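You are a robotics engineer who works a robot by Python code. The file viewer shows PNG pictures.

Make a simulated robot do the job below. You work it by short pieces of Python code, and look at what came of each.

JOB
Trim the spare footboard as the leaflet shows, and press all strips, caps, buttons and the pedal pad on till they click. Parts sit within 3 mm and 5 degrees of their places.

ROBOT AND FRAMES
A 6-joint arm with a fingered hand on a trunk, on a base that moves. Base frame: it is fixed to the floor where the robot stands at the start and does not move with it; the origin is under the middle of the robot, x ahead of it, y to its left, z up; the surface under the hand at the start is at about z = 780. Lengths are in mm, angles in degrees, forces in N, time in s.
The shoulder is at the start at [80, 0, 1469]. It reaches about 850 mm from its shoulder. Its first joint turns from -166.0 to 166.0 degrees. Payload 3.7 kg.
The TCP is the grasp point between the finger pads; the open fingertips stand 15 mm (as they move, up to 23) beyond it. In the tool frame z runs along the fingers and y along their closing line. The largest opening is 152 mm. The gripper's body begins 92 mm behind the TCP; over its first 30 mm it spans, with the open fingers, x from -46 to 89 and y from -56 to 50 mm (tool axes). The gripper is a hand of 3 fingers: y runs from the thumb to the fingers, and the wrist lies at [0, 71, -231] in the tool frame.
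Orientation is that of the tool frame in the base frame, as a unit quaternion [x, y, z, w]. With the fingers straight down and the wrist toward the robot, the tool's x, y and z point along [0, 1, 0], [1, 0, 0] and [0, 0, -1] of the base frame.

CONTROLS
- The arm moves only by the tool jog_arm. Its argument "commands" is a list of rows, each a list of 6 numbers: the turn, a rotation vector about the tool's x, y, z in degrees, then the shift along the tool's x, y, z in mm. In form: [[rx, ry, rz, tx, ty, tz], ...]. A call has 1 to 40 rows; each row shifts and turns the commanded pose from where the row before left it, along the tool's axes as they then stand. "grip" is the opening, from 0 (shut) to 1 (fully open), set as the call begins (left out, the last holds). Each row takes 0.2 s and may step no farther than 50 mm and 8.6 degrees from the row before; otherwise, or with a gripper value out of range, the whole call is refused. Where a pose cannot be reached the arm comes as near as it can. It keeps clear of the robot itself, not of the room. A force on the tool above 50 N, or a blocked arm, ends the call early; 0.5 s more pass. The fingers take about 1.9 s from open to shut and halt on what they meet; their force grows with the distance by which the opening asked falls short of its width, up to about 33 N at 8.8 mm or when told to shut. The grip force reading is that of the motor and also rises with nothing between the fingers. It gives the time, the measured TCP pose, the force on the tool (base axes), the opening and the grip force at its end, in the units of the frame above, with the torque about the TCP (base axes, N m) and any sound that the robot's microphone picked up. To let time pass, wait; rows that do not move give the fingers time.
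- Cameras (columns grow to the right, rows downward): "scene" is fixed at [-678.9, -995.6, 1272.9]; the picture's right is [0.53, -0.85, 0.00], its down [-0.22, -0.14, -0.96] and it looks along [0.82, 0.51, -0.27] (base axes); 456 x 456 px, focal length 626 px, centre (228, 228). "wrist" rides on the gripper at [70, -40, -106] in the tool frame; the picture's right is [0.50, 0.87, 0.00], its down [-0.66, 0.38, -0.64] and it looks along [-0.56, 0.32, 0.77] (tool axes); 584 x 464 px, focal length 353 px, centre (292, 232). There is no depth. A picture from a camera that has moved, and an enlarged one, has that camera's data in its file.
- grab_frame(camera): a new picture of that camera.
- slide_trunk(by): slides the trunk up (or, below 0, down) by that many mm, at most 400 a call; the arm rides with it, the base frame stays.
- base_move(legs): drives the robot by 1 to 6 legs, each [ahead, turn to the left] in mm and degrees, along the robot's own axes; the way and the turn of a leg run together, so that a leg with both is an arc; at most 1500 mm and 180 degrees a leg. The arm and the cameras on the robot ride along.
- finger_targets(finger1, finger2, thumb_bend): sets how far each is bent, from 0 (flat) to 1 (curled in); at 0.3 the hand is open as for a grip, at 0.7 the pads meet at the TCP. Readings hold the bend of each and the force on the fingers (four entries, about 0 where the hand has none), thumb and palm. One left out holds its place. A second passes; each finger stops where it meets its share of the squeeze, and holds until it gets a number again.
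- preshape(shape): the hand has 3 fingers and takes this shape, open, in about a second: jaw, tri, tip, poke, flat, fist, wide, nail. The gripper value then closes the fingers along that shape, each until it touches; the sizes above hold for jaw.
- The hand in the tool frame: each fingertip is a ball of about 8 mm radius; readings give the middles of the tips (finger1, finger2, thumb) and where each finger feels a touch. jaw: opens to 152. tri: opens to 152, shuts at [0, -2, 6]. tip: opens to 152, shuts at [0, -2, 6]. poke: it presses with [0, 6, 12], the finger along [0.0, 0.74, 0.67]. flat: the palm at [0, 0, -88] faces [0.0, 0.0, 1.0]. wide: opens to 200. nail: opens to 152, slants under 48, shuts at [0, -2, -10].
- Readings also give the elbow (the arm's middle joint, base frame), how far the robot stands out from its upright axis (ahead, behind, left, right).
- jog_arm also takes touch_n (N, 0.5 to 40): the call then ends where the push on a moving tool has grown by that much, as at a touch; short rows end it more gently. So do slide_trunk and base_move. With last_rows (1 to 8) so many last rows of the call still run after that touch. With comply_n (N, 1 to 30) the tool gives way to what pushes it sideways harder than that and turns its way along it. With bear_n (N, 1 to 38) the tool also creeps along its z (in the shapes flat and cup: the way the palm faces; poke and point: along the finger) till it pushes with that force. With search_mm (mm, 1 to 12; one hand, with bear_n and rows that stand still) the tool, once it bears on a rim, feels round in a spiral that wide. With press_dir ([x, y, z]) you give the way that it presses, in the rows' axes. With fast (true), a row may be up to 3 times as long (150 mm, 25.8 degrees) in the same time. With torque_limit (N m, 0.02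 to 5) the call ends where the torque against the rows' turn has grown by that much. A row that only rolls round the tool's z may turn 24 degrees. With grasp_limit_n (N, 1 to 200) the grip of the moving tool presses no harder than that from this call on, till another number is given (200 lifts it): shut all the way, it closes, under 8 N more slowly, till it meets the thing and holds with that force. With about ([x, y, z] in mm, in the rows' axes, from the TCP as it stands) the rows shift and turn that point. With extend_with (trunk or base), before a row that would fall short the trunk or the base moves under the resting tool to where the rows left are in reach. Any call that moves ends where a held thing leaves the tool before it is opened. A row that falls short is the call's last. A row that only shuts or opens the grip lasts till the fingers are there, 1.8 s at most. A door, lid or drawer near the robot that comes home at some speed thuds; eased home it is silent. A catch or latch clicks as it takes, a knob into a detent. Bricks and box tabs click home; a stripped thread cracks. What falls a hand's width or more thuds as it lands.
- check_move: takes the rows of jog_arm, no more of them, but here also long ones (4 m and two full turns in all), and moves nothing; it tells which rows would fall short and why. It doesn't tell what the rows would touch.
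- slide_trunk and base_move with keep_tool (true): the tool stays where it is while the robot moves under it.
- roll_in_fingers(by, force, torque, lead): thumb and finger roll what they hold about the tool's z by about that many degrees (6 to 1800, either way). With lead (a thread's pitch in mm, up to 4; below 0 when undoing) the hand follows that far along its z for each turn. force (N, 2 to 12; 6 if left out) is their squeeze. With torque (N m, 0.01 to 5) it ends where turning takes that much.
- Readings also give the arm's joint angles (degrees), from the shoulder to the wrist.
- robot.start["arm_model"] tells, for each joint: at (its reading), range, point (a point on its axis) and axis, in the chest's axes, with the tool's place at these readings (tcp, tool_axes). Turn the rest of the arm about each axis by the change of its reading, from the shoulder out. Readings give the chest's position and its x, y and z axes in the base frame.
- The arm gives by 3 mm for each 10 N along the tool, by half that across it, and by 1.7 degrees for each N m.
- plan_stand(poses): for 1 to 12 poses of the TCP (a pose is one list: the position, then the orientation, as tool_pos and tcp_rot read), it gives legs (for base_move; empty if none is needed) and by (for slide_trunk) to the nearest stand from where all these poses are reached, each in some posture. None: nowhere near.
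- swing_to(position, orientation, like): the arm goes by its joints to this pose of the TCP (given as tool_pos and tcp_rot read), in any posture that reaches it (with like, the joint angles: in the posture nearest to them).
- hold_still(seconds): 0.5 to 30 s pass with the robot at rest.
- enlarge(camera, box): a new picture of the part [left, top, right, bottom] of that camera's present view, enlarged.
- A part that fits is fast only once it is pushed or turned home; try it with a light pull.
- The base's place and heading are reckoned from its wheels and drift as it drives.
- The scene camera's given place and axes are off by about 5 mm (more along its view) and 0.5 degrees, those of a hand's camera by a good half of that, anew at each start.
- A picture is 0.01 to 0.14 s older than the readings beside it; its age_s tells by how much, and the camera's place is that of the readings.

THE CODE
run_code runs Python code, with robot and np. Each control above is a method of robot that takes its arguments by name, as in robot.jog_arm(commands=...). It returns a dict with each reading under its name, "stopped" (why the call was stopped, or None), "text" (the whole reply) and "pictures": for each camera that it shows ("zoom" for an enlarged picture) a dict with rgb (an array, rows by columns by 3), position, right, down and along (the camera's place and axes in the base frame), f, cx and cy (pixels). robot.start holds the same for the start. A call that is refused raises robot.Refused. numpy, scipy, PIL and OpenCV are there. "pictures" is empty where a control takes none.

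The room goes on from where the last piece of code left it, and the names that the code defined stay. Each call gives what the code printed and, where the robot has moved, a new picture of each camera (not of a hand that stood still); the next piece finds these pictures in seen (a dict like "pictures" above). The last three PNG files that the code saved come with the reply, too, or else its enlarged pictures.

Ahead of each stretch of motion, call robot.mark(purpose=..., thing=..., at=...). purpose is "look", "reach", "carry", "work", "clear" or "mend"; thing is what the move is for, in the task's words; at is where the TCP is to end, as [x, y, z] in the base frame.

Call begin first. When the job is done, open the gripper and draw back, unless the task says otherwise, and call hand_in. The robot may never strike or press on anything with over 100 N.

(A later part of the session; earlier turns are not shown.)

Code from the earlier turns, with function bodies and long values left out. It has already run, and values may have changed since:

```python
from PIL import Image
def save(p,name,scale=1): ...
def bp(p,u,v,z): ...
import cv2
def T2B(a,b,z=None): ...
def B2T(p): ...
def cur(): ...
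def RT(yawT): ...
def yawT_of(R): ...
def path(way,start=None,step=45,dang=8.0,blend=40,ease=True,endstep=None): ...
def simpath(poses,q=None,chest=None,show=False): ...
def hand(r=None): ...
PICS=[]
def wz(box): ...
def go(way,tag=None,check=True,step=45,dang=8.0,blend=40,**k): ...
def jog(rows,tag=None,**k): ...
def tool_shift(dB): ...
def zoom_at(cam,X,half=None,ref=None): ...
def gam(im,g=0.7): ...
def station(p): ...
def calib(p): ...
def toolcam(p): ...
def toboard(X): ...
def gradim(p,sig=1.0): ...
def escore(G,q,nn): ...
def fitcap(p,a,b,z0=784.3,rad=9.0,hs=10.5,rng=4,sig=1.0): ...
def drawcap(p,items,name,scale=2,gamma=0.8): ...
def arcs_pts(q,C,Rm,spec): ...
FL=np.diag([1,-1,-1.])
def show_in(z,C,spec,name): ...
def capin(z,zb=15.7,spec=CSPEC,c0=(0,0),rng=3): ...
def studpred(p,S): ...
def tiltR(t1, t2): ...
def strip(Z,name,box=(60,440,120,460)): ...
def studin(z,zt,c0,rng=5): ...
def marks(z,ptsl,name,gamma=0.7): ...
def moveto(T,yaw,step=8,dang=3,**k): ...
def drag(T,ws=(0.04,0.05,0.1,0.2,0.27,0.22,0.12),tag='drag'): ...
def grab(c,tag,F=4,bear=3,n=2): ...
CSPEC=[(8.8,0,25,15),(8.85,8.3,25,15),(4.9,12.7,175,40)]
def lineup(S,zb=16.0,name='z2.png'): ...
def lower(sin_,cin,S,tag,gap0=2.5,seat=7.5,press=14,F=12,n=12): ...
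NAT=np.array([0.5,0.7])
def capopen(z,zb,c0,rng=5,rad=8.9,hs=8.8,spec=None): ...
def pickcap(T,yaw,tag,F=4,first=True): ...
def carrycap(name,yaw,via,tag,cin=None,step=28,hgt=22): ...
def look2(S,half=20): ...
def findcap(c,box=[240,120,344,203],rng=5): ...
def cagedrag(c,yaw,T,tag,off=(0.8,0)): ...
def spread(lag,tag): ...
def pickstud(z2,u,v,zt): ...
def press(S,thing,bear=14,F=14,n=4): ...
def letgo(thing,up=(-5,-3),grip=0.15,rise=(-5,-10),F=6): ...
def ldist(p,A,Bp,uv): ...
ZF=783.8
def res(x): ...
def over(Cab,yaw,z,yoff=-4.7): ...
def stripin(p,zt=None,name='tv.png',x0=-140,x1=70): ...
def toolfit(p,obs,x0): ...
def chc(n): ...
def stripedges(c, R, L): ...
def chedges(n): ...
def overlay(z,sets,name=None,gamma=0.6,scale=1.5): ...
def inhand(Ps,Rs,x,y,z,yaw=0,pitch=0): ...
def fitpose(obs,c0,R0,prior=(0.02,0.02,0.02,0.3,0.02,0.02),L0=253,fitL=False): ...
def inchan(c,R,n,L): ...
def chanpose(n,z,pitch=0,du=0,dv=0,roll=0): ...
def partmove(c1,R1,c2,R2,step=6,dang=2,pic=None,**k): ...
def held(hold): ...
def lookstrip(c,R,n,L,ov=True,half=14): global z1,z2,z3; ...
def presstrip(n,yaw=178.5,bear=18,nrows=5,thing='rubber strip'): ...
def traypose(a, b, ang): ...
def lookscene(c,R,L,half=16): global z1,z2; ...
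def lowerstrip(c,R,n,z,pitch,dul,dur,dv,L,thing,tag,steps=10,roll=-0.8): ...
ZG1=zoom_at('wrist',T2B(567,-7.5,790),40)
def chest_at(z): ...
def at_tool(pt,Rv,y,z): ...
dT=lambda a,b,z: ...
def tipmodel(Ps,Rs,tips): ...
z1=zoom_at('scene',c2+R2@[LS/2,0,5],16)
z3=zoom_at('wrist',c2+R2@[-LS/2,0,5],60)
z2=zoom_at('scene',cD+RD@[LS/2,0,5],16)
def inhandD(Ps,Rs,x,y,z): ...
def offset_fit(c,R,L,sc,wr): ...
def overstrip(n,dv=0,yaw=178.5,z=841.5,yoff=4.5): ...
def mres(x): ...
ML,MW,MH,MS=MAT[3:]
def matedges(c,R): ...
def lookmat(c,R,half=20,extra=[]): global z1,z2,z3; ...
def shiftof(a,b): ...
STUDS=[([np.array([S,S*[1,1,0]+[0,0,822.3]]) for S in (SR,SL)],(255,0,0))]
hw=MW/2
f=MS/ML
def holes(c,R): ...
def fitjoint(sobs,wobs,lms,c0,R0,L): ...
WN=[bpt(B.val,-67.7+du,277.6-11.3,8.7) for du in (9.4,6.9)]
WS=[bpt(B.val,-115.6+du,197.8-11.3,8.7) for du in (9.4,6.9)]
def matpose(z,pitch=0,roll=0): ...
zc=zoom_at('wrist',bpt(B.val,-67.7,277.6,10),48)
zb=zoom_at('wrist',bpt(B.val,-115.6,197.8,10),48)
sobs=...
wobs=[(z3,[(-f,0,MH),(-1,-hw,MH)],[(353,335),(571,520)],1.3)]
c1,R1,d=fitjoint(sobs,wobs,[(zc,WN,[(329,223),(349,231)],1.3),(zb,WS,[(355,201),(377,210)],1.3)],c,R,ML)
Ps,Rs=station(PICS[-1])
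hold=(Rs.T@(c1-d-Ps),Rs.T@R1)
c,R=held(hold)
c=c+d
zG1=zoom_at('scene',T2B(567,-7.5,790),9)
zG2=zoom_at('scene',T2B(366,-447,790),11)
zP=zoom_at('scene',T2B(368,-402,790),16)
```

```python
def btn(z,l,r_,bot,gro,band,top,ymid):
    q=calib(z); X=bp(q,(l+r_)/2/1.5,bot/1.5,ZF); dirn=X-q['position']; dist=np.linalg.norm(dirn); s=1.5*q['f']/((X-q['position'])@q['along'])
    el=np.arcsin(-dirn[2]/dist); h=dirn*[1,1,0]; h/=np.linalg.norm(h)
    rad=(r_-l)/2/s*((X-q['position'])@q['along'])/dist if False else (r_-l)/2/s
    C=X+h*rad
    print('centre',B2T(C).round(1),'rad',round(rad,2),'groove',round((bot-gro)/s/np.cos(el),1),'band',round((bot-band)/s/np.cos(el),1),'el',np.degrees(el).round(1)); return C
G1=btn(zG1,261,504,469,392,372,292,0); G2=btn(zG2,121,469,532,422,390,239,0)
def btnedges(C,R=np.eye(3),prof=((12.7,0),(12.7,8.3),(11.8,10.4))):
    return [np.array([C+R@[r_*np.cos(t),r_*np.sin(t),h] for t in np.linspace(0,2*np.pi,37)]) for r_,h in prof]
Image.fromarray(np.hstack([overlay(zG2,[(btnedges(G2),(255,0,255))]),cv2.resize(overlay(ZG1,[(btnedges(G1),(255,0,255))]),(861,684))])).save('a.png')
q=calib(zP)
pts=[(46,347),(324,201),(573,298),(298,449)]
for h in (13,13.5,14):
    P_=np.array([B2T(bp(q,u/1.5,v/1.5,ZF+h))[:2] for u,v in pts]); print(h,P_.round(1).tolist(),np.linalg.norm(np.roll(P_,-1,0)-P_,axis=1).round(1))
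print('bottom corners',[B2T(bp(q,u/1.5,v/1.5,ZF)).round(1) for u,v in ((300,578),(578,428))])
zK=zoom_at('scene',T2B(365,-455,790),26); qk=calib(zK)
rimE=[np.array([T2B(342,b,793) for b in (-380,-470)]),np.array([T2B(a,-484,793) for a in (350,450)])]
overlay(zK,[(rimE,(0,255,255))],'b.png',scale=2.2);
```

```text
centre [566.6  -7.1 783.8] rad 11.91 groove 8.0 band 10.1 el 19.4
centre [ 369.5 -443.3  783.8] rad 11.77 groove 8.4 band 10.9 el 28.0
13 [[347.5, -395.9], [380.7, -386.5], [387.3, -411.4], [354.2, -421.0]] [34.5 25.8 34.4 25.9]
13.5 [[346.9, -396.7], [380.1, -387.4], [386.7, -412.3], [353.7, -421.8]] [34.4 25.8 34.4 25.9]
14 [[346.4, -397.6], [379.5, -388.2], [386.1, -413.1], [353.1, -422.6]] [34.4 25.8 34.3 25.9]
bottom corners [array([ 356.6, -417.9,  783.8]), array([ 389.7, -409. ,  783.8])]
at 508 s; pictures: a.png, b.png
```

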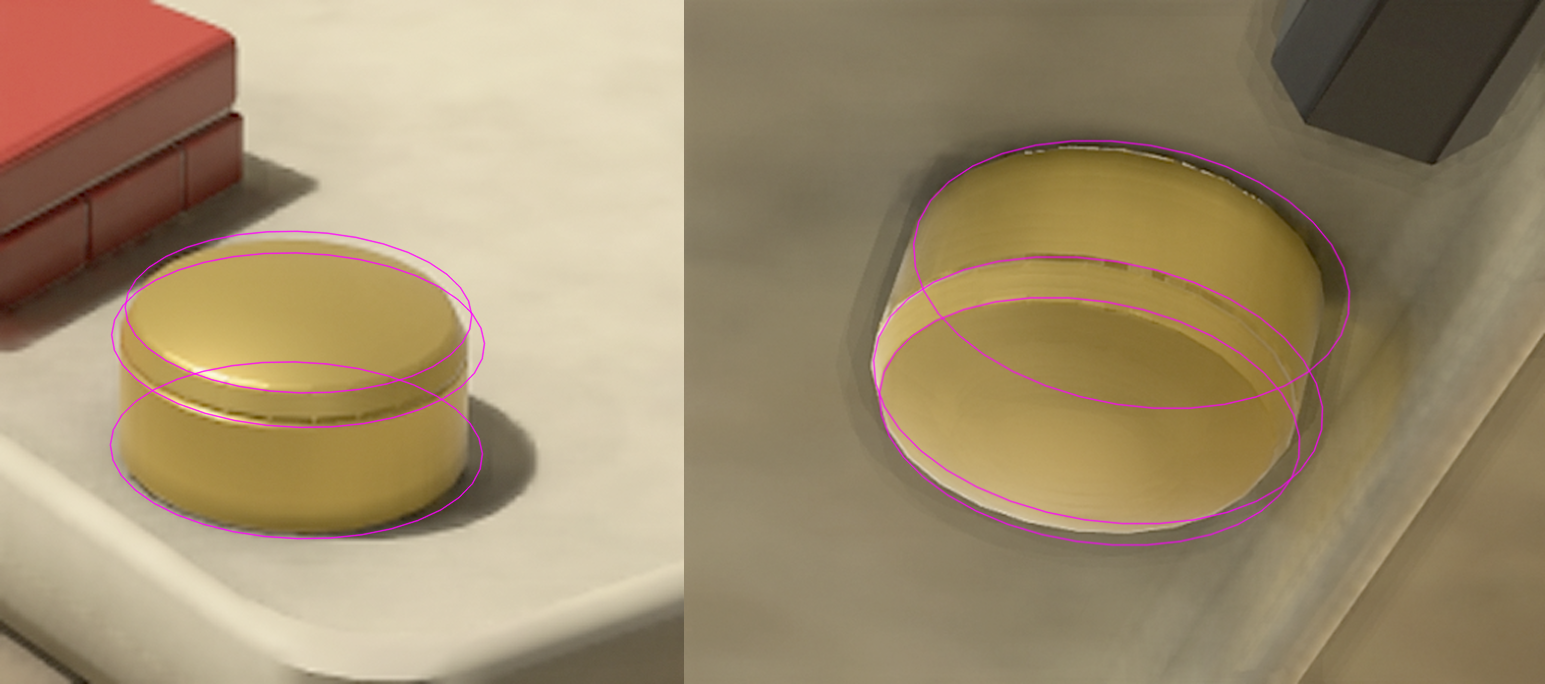

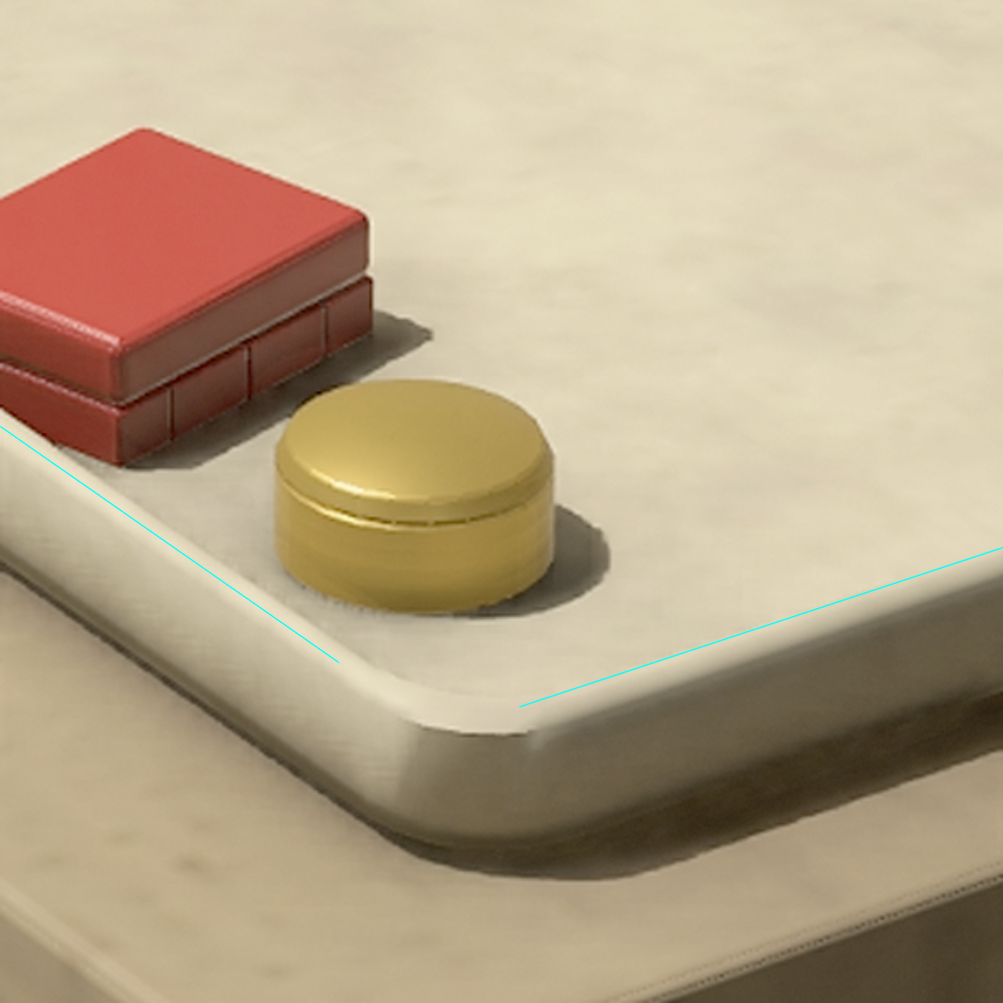

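```python
import inspect
save(zG1,'z1.png',1.5); save(zG2,'z2.png',1.5); save(zP,'z3.png',1.5)
print(B2T(G1),B2T(G2))
for z in (zG1,zG2,zP): print(z.get('cam'),B2T(np.array(z['position'])).round(0),z['f'])
```

```text
[566.61  -7.07 783.8 ] [ 369.47 -443.34  783.8 ]
scene [ -209. -1187.  1273.] 10022.8
scene [ -209. -1187.  1273.] 10022.8
scene [ -209. -1187.  1273.] 8926.6
at 508 s; pictures: z1.png, z2.png, z3.png
```

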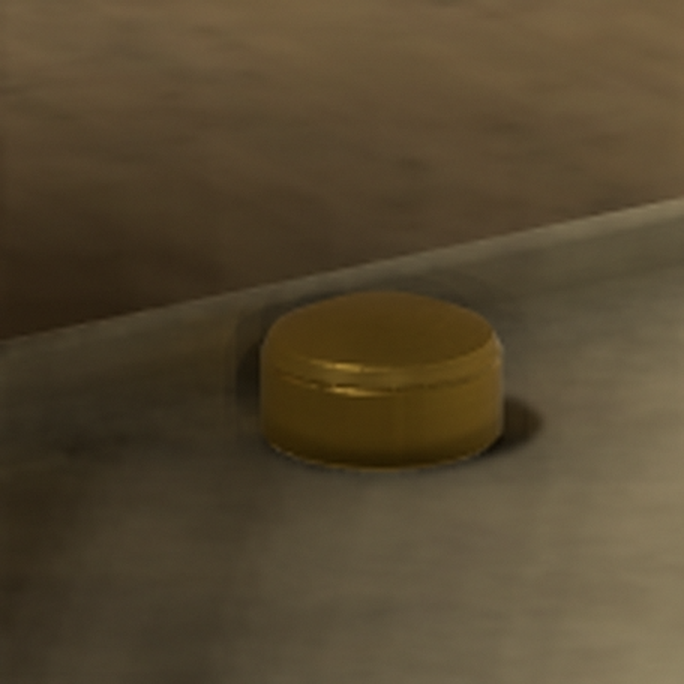

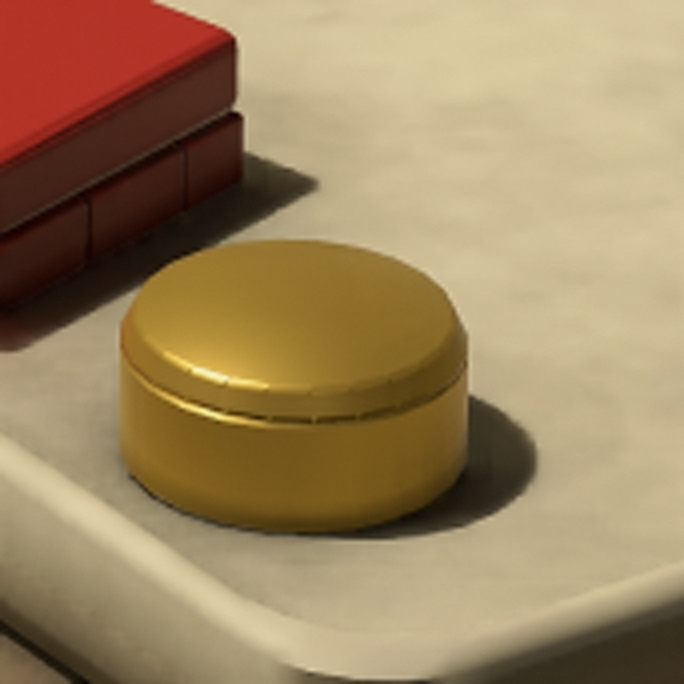

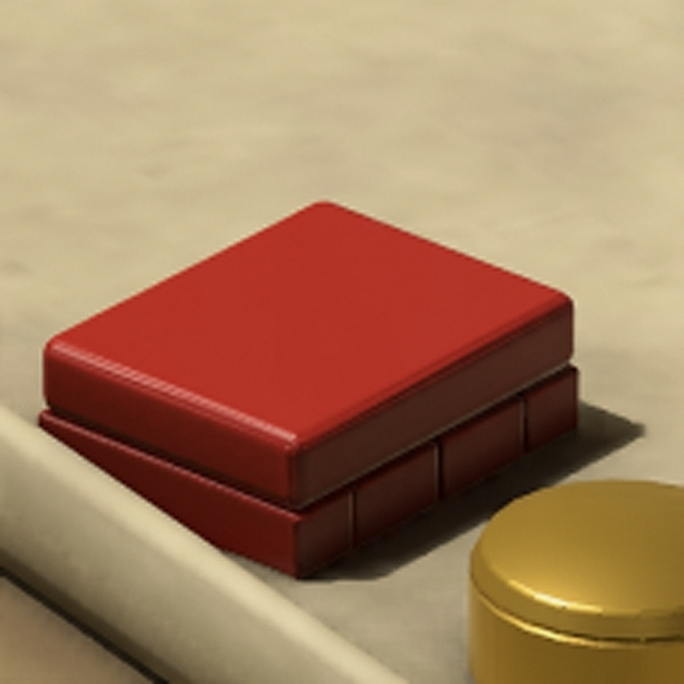

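```python
P0,R0=cur(); print(B2T(P0).round(1),yawT_of(R0))
g1=B2T(G1)[:2]; g2=B2T(G2)[:2]
for yaw in (90,95,100,105):
    way=[(T2B(440,280,882),RT(172)),(T2B(520,110,880),RT(132)),(T2B(g1[0],g1[1]+2,845),RT(yaw+8)),(T2B(g1[0],g1[1],824),RT(yaw))]
    poses=path(way,step=45,dang=8,blend=50)
    s=simpath(poses); print(yaw,len(poses),s)
    for z in (824,808,800):
        print('   ',z,{k:v for k,v in simpath([(T2B(g1[0],g1[1]-10*(z<805),z),RT(yaw))],q=s['q']).items() if k!='q'})
```

```text
[425.1 321.6 856.2] 178.9797963872298
90 13 {'err': np.float64(0.0), 'elbow_z': 952, 'j6': -115, 'j7': 141, 'q': array([ -17.46,   32.41,    0.  ,   82.87,  -44.32, -114.63, -100.53])}
    824 {'err': np.float64(0.0), 'elbow_z': 975, 'j6': -115, 'j7': 101}
    808 {'err': np.float64(0.0), 'elbow_z': 972, 'j6': -113, 'j7': 98}
    800 {'err': np.float64(0.0), 'elbow_z': 970, 'j6': -111, 'j7': 98}
95 13 {'err': np.float64(0.0), 'elbow_z': 952, 'j6': -113, 'j7': 141, 'q': array([ -17.54,   31.38,    0.  ,   84.77,  -43.83, -112.17, -104.65])}
    824 {'err': np.float64(0.0), 'elbow_z': 971, 'j6': -112, 'j7': 105}
    808 {'err': np.float64(0.0), 'elbow_z': 968, 'j6': -110, 'j7': 102}
    800 {'err': np.float64(0.0), 'elbow_z': 966, 'j6': -108, 'j7': 102}
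100 12 {'err': np.float64(0.0), 'elbow_z': 952, 'j6': -113, 'j7': 141, 'q': array([ -17.56,   30.35,    0.  ,   86.63,  -43.07, -109.71, -108.73])}
    824 {'err': np.float64(0.0), 'elbow_z': 967, 'j6': -110, 'j7': 109}
    808 {'err': np.float64(0.0), 'elbow_z': 964, 'j6': -108, 'j7': 107}
    800 {'err': np.float64(0.0), 'elbow_z': 962, 'j6': -106, 'j7': 107}
105 12 {'err': np.float64(0.0), 'elbow_z': 952, 'j6': -112, 'j7': 141, 'q': array([ -17.51,   29.35,    0.  ,   88.44,  -42.04, -107.28, -112.79])}
    824 {'err': np.float64(0.0), 'elbow_z': 964, 'j6': -107, 'j7': 113}
    808 {'err': np.float64(0.0), 'elbow_z': 961, 'j6': -105, 'j7': 111}
    800 {'err': np.float64(0.0), 'elbow_z': 959, 'j6': -103, 'j7': 111}
at 508 s; pictures: none, as the robot has not moved
```

```python
yaw=93
robot.mark(purpose='reach',thing='gold button',at=T2B(g1[0],g1[1]-0.5,808).tolist())
way=[(T2B(440,280,882),RT(172)),(T2B(520,110,880),RT(134)),(T2B(g1[0],g1[1]+1,848),RT(yaw+9)),(T2B(g1[0],g1[1]-0.5,825),RT(yaw))]
r=go(way,tag='g1hover',step=45,dang=8,blend=50,grip=0.072,grasp_limit_n=14); hand()
z2=wz([222,110,362,221]); zc=calib(z2)
c,s=fitcap(zc,g1[0],g1[1],z0=783.8,sig=2,hs=8.6,rad=11.85,rng=5); print('button',c.round(1),round(s,3),'tool',B2T(station(PICS[-1])[0]).round(1))
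drawcap(zc,[(T2B(*c,783.8),np.eye(3),11.85,(0,8.3))],'z2.png')
```

```text
t 511.1 T [565.1  -8.4 824.6] yawT 92.87 tilt [-0.11 -0.03] F [0.2, -0.3, 0.6] w 10.5 gf 0.1 stop None
    joints allow a turn about the tool's z of: [0.0, -80.0]
   tips [[11.8, 6.8, 5.8], [-12.4, 6.7, 6.2], [0.8, -14.6, 5.5]] ff [0.0, 0.0, 0.1, 0.0, 0.1, 0.0] bend [0.67, 0.67, 0.67] q [-17.3, 31.9, 0.0, 83.6, -43.9, -113.0, -102.9] chest z 1244.5 tq [-0.03, 0.02, 0.0]
button [566.1  -7.2] 0.104 tool [564.9  -8.2 824. ]
at 511 s; pictures: scene, wrist, z2.png
```

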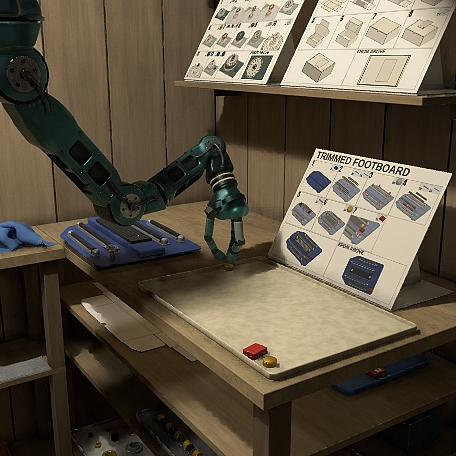

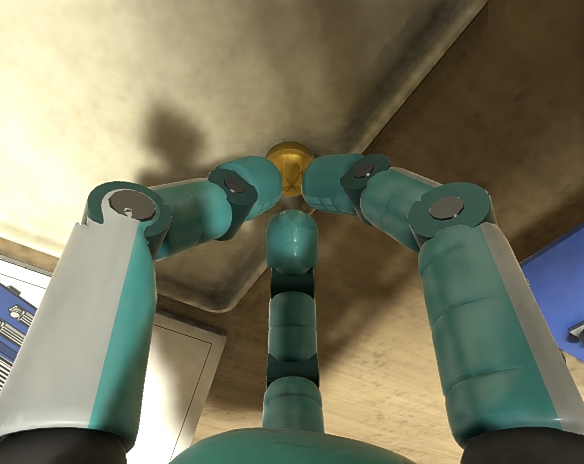

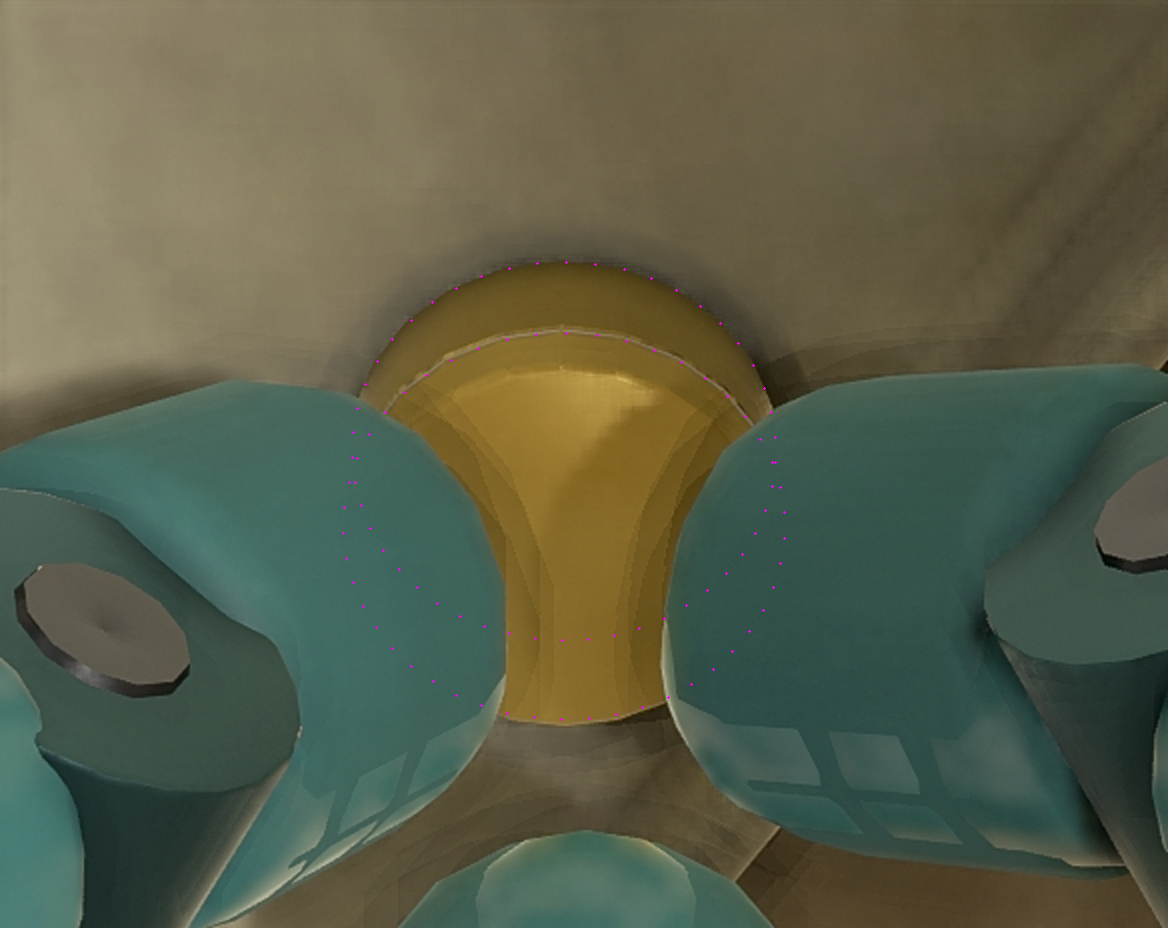

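```python
c1=c.copy()
Ps,Rs=station(PICS[-1]); T=T2B(c1[0],c1[1],812.5)-RT(yaw)@np.r_[NAT,0]*0.5
d=Rs.T@(T-Ps)
rows=[[0,0,0,d[0]*.5,d[1]*.5,d[2]*.35],[0,0,0,d[0]*.4,d[1]*.4,d[2]*.4],[0,0,0,d[0]*.1,d[1]*.1,d[2]*.25]]+[[0,0,0,0,0,1.3]]*8
r=jog(rows,touch_n=2.0,tag='g1cage'); hand()
print(B2T(station(PICS[-1])[0]).round(1))
z2=wz([222,120,362,231]); save(z2,'z2.png',2)
z=zoom_at('scene',G1+[0,0,12],half=18); Image.fromarray(gam(z['rgb'].astype(np.uint8),0.6)).resize((912,912),Image.LANCZOS).save('z1.png')
```

```text
t 513.4 T [567.9  -6.3 808.3] yawT 92.98 tilt [-0.03  0.11] F [-0.3, 0.2, 0.1] w 10.6 gf 0.0 stop stopped in row 9: the force on the tool changed by as much as was asked; the commanded pose now lies on the row's line, as far along as the tool got
    touch: [-, [-8.7, 5.0, 12.5], [-0.3, -9.9, 12.5]] | joints allow a turn about the tool's z of: [10.0, -80.0] | stopped in row 9: the force on the tool changed by as much as was asked; the commanded pose now lies on the row's line, as far along as the tool got
   tips [[11.8, 6.8, 5.8], [-12.4, 6.7, 6.0], [0.8, -14.6, 5.5]] ff [0.1, 0.2, 0.0, 0.0, 0.4, 0.1] bend [0.67, 0.67, 0.67] q [-17.4, 31.5, 0.0, 80.8, -43.0, -110.6, -100.6] chest z 1244.5 tq [0.01, -0.01, 0.03]
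[567.1  -7.  808.3]
at 513 s; pictures: scene, wrist, z2.png, z1.png
```

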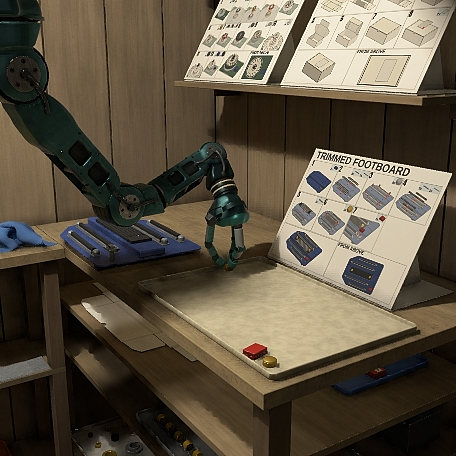

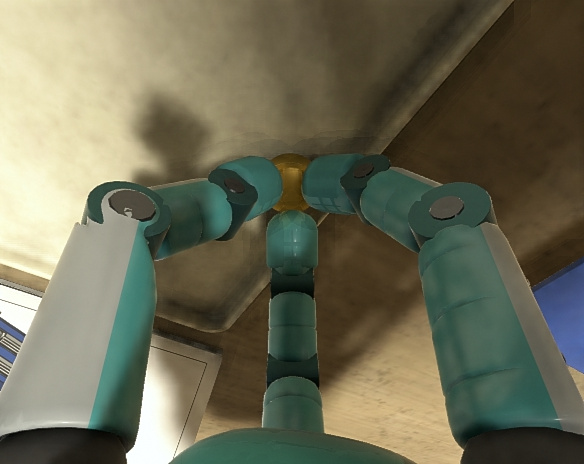

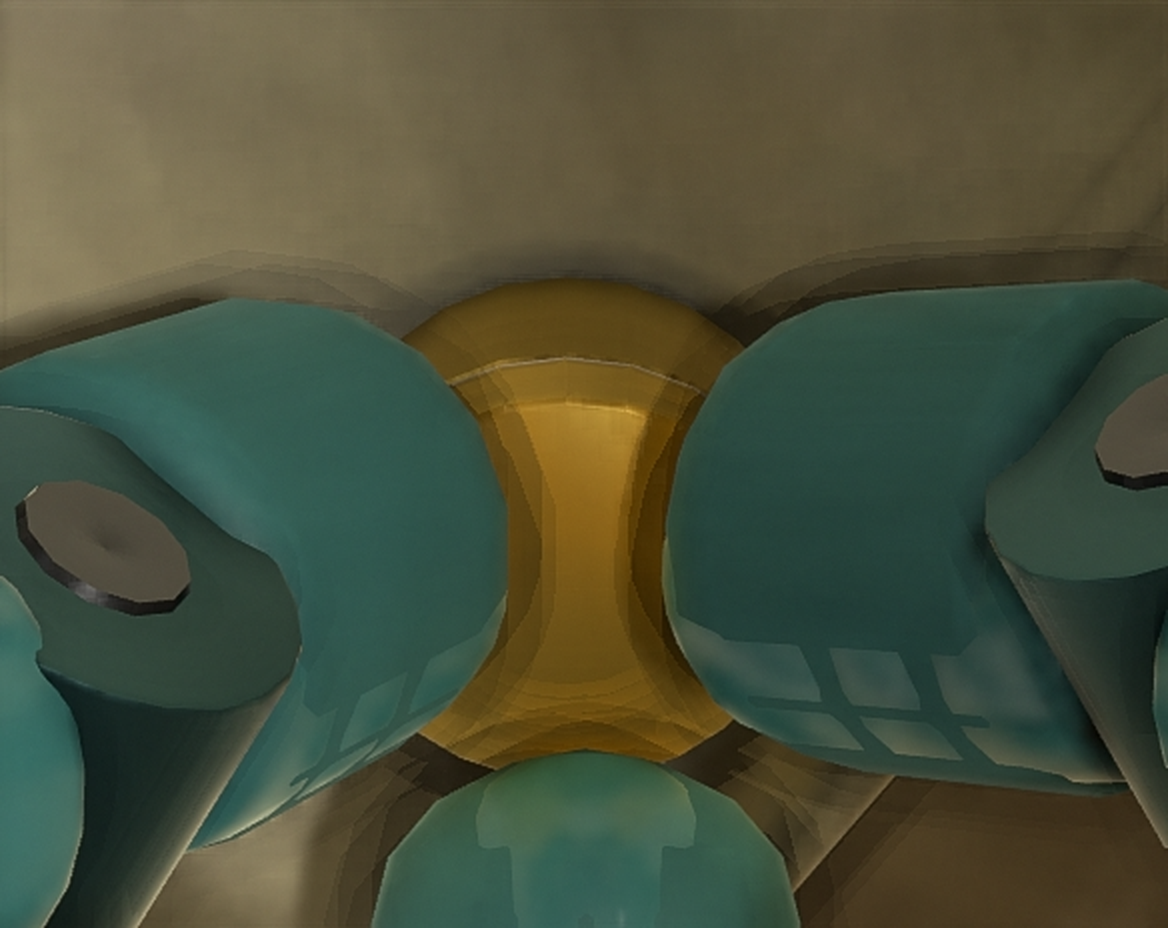

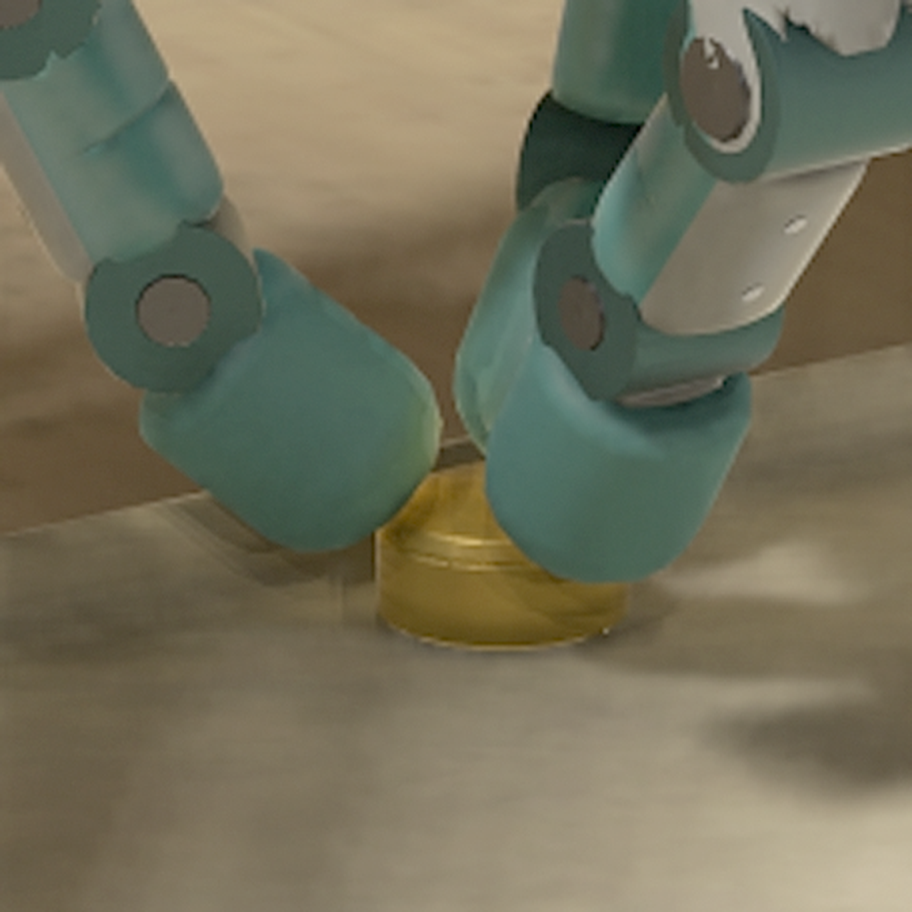

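```python
def dragp(T,thing,ws=(0.04,0.05,0.1,0.2,0.27,0.22,0.12),tag='drag',F=2.5):
    Ps,Rs=station(PICS[-1]); d=T2B(T[0],T[1],0)-np.r_[Ps[:2],0]
    robot.mark(purpose='work',thing=thing+' (slide clear of the rim)',at=T2B(T[0],T[1],808).tolist())
    r=jog([[0,0,0]+(Rs.T@d*w).tolist() for w in ws],bear_n=F,tag=tag); hand(); return r
r=dragp((565,-21),'gold button',tag='g1drag')
print(B2T(station(PICS[-1])[0]).round(1))
z2=wz([222,120,362,231]); zc=calib(z2); Tt=B2T(station(PICS[-1])[0])
BSPEC=[(11.85,0,22,15),(11.85,8.3,22,15)]
zb=Tt[2]-783.7; cin=capin(z2,zb,spec=BSPEC,c0=(0,0),rng=3); print('button in hand',cin.round(2))
marks(z2,[arcs_pts(toolcam(z2),cin,FL,BSPEC)[0]],'z2.png')
z=zoom_at('scene',T2B(565,-20,796),half=18); overlay(z,[(btnedges(T2B(565,-21,783.8),prof=((11.85,0),)),(255,0,255))],'z1.png',scale=2)
```

```text
t 515.2 T [566.2 -21.8 808.6] yawT 92.98 tilt [-0.03  0.11] F [0.4, 0.9, 3.3] w 9.7 gf 0.0 stop None
    touch: [[9.3, 5.0, 13.9], [-8.4, 6.0, 14.0], [0.2, -10.5, 13.3]] | joints allow a turn about the tool's z of: [10.0, -70.0]
   tips [[11.8, 6.8, 5.8], [-12.4, 6.7, 6.0], [0.4, -14.0, 6.6]] ff [0.5, 2.1, 0.1, 0.1, 0.9, 0.0] bend [0.67, 0.67, 0.68] q [-15.6, 30.8, 0.0, 81.9, -42.8, -109.8, -102.1] chest z 1245.4 tq [0.03, 0.0, 0.01]
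[565.9 -21.4 808. ]
button in hand [ 0.72  1.08 24.35]
at 515 s; pictures: scene, wrist, z2.png, z1.png
```

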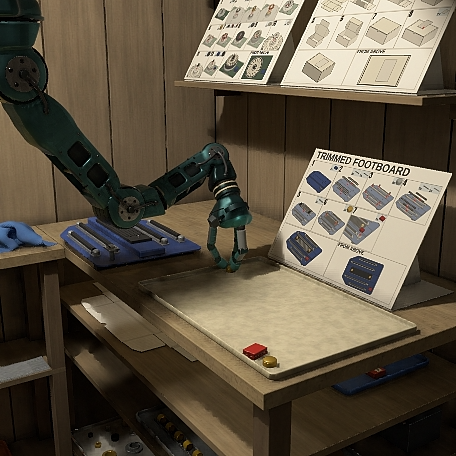

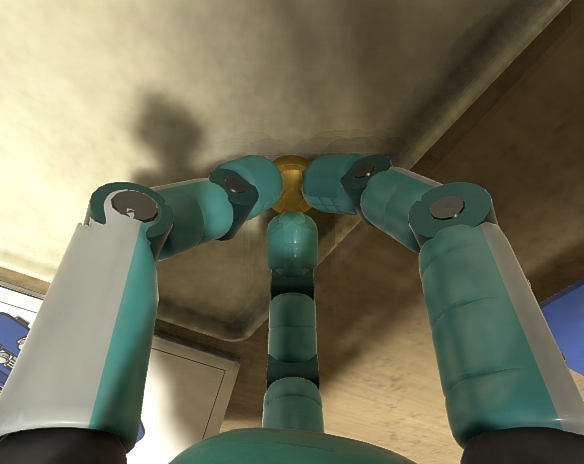

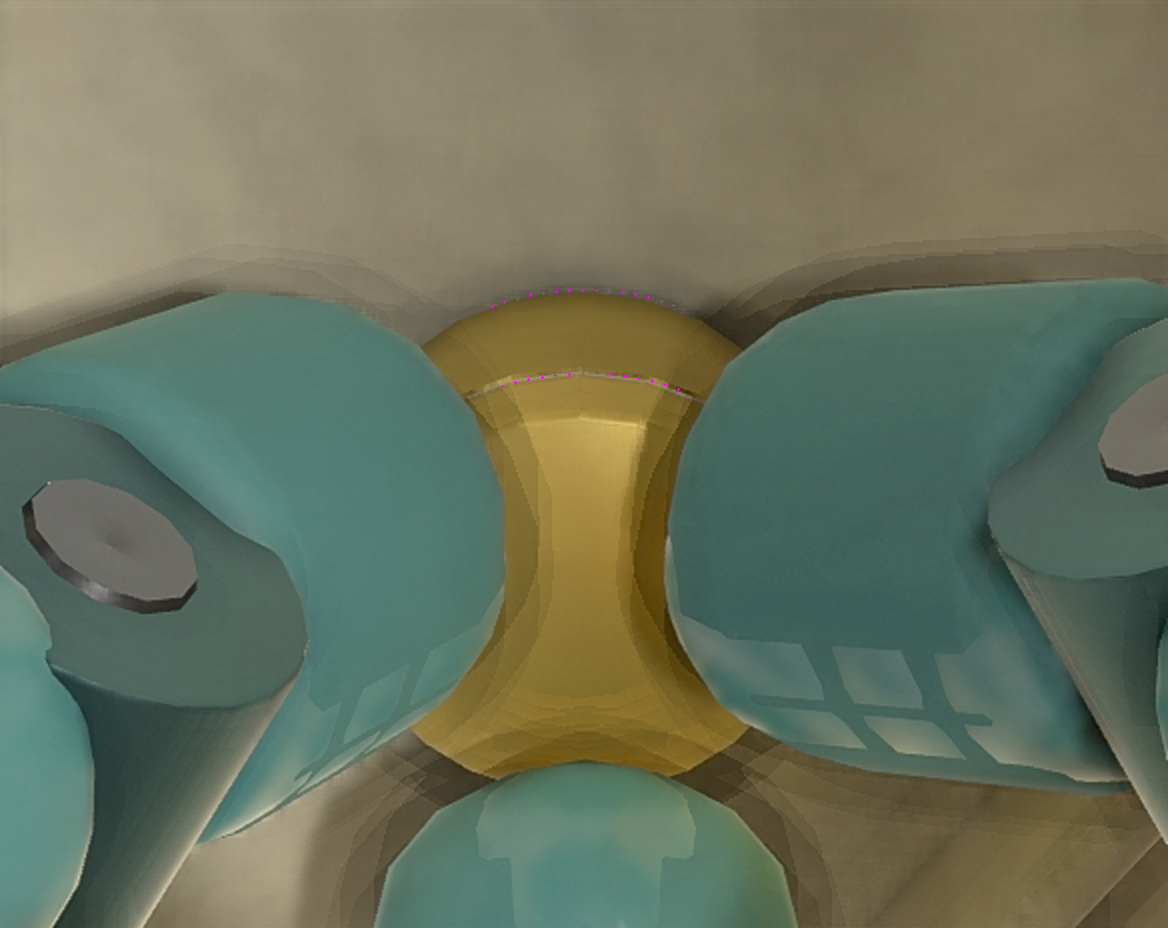

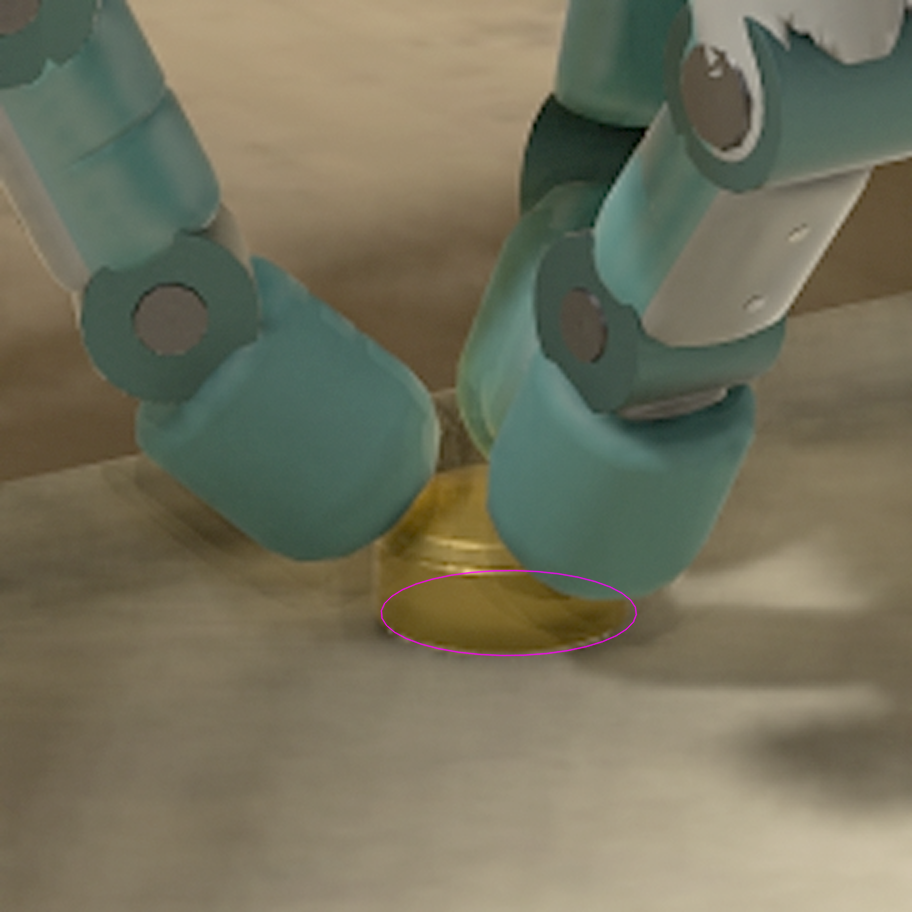

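```python
robot.mark(purpose='reach',thing='gold button',at=(cur()[0]-[0,0,8]).tolist())
d=cin[:2]-np.array(NAT)
r=jog([[0,0,0,d[0]*.3,d[1]*.3,-1.8],[0,0,0,d[0]*.5,d[1]*.5,0.6],[0,0,0,d[0]*.2,d[1]*.2,2.6],[0,0,0,0,0,2.8],[0,0,0,0,0,1.4]],grip=0.2,grasp_limit_n=12,tag='g1open'); hand()
Tt=B2T(station(PICS[-1])[0]); print(Tt.round(1))
z2=wz([232,135,352,230]); zb=Tt[2]-783.7
c,pp=capopen(z2,zb,NAT,rad=11.85,hs=8.6,spec=BSPEC); print('button in hand',c.round(2)); marks(z2,[pp],'z2.png')
```

```text
t 516.5 T [564.8 -21.8 802.5] yawT 92.98 tilt [-0.14  0.08] F [-0.1, -0.7, -0.2] w 30.7 gf 0.0 stop None
    joints allow a turn about the tool's z of: [10.0, -70.0]
   tips [[20.0, 12.3, 6.5], [-21.0, 12.3, 5.8], [-0.3, -23.0, 6.0]] ff [0.0, 0.1, 0.0, 0.0, 0.0, 0.1] bend [0.62, 0.62, 0.62] q [-15.7, 30.5, 0.0, 81.1, -42.6, -109.0, -101.3] chest z 1245.4 tq [0.0, 0.03, 0.02]
[564.4 -21.1 801.7]
button in hand [-0.1   0.74 17.96]
at 516 s; pictures: scene, wrist, z2.png
```

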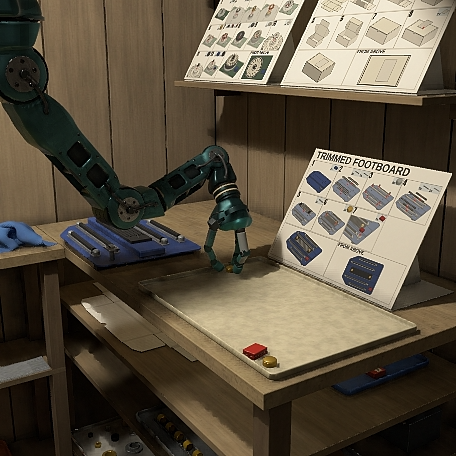

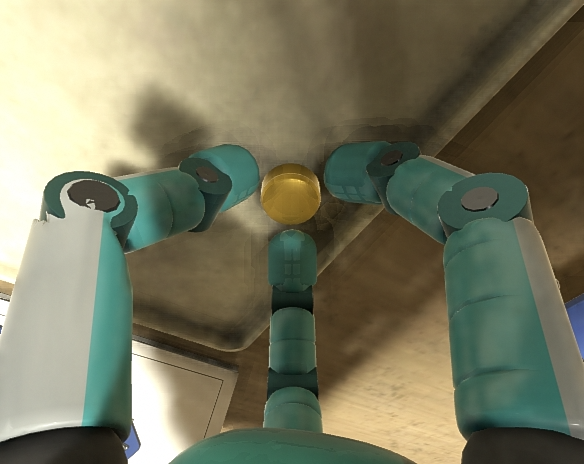

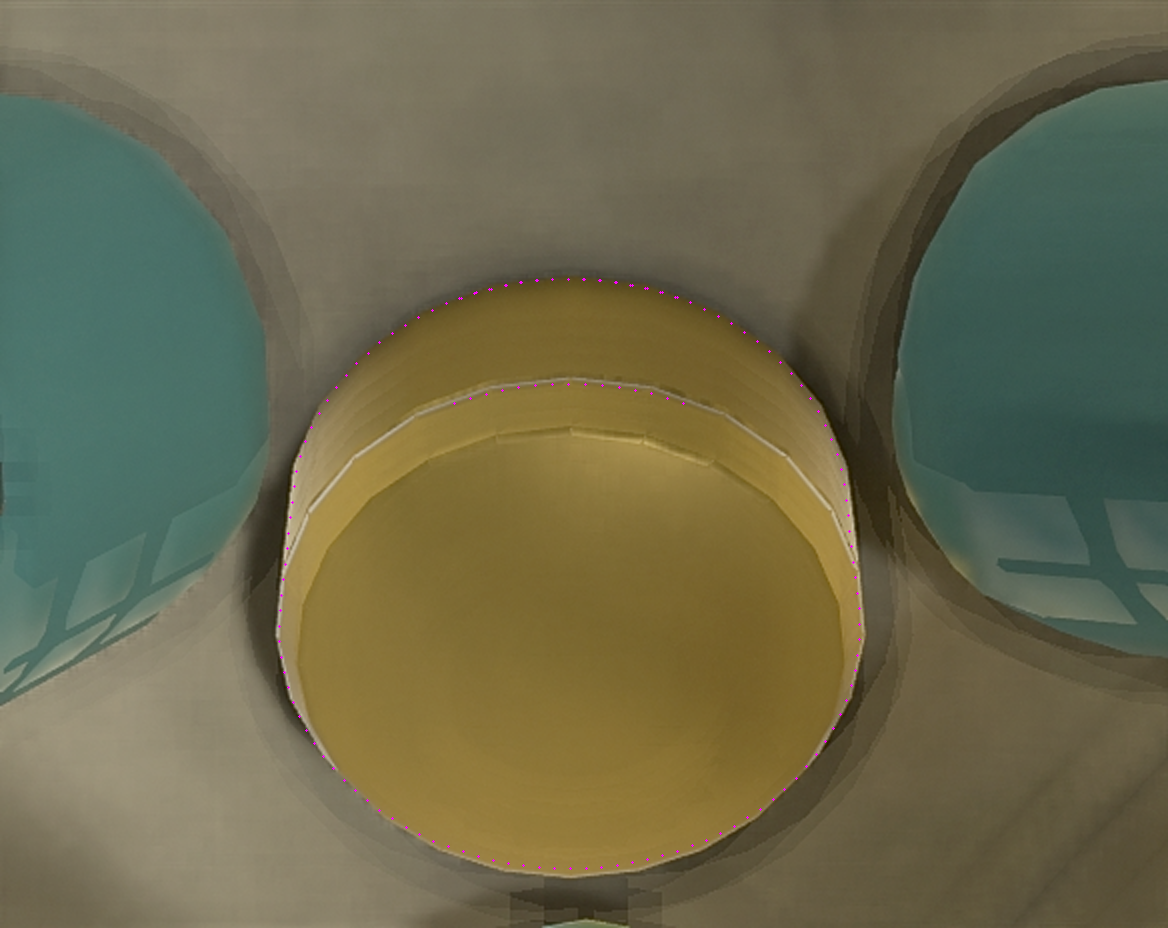

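```python
d=c[:2]-NAT
r=jog([[0,0,0,d[0]*.7,d[1]*.7,0.8],[0,0,0,d[0]*.3,d[1]*.3,0.4]],bear_n=3)
r=jog([[0,0,0,0,0,0]]*2,grip=0.0,grasp_limit_n=4,bear_n=3,tag='g1grip'); hand()
print('tip radii',np.linalg.norm(np.array(r['fingertips'])[:,:2],axis=1).round(1))
Tt=B2T(station(PICS[-1])[0]); print(Tt.round(1))
z2=wz([232,135,352,230]); zb=Tt[2]-783.7
c,pp=capopen(z2,zb,NAT,rad=12.0,hs=8.6,spec=[(12,0,22,15),(12,8.2,22,15)]); print('button in hand',c.round(2)); marks(z2,[pp],'z2.png')
z=zoom_at('scene',T2B(565,-20,796),half=18); Image.fromarray(gam(z['rgb'].astype(np.uint8),0.6)).resize((912,912),Image.LANCZOS).save('z1.png')
```

```text
t 517.4 T [565.6 -19.7 798.9] yawT 92.98 tilt [0.08 0.14] F [-0.4, -0.4, 3.8] w 31.4 gf 0.1 stop None
    touch: [[19.1, 10.4, 15.0], [-18.3, 10.1, 14.9], -] | joints allow a turn about the tool's z of: [10.0, -70.0]
t 518.3 T [566.5 -21.1 798.6] yawT 92.98 tilt [0.08 0.14] F [0.8, -0.6, 1.7] w 22.2 gf 4.3 stop None
    mean force: [0.33, -0.17, 3.39] | touch: [[11.0, 6.1, 6.0], [-10.0, 5.5, 6.7], [1.4, -15.7, 10.8]] | joints allow a turn about the tool's z of: [10.0, -70.0]
   tips [[17.5, 10.6, 5.9], [-15.6, 9.5, 6.0], [0.1, -18.1, 5.3]] ff [1.7, 2.1, 0.1, 0.0, 3.7, 0.0] bend [0.64, 0.65, 0.64] q [-15.7, 30.5, 0.0, 80.6, -42.5, -108.6, -100.8] chest z 1245.4 tq [-0.01, -0.01, 0.01]
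tip radii [20.5 18.3 18.1]
[566.6 -20.7 798.9]
button in hand [ 1.82  1.14 15.24]
at 518 s; pictures: scene, wrist, z2.png, z1.png
```

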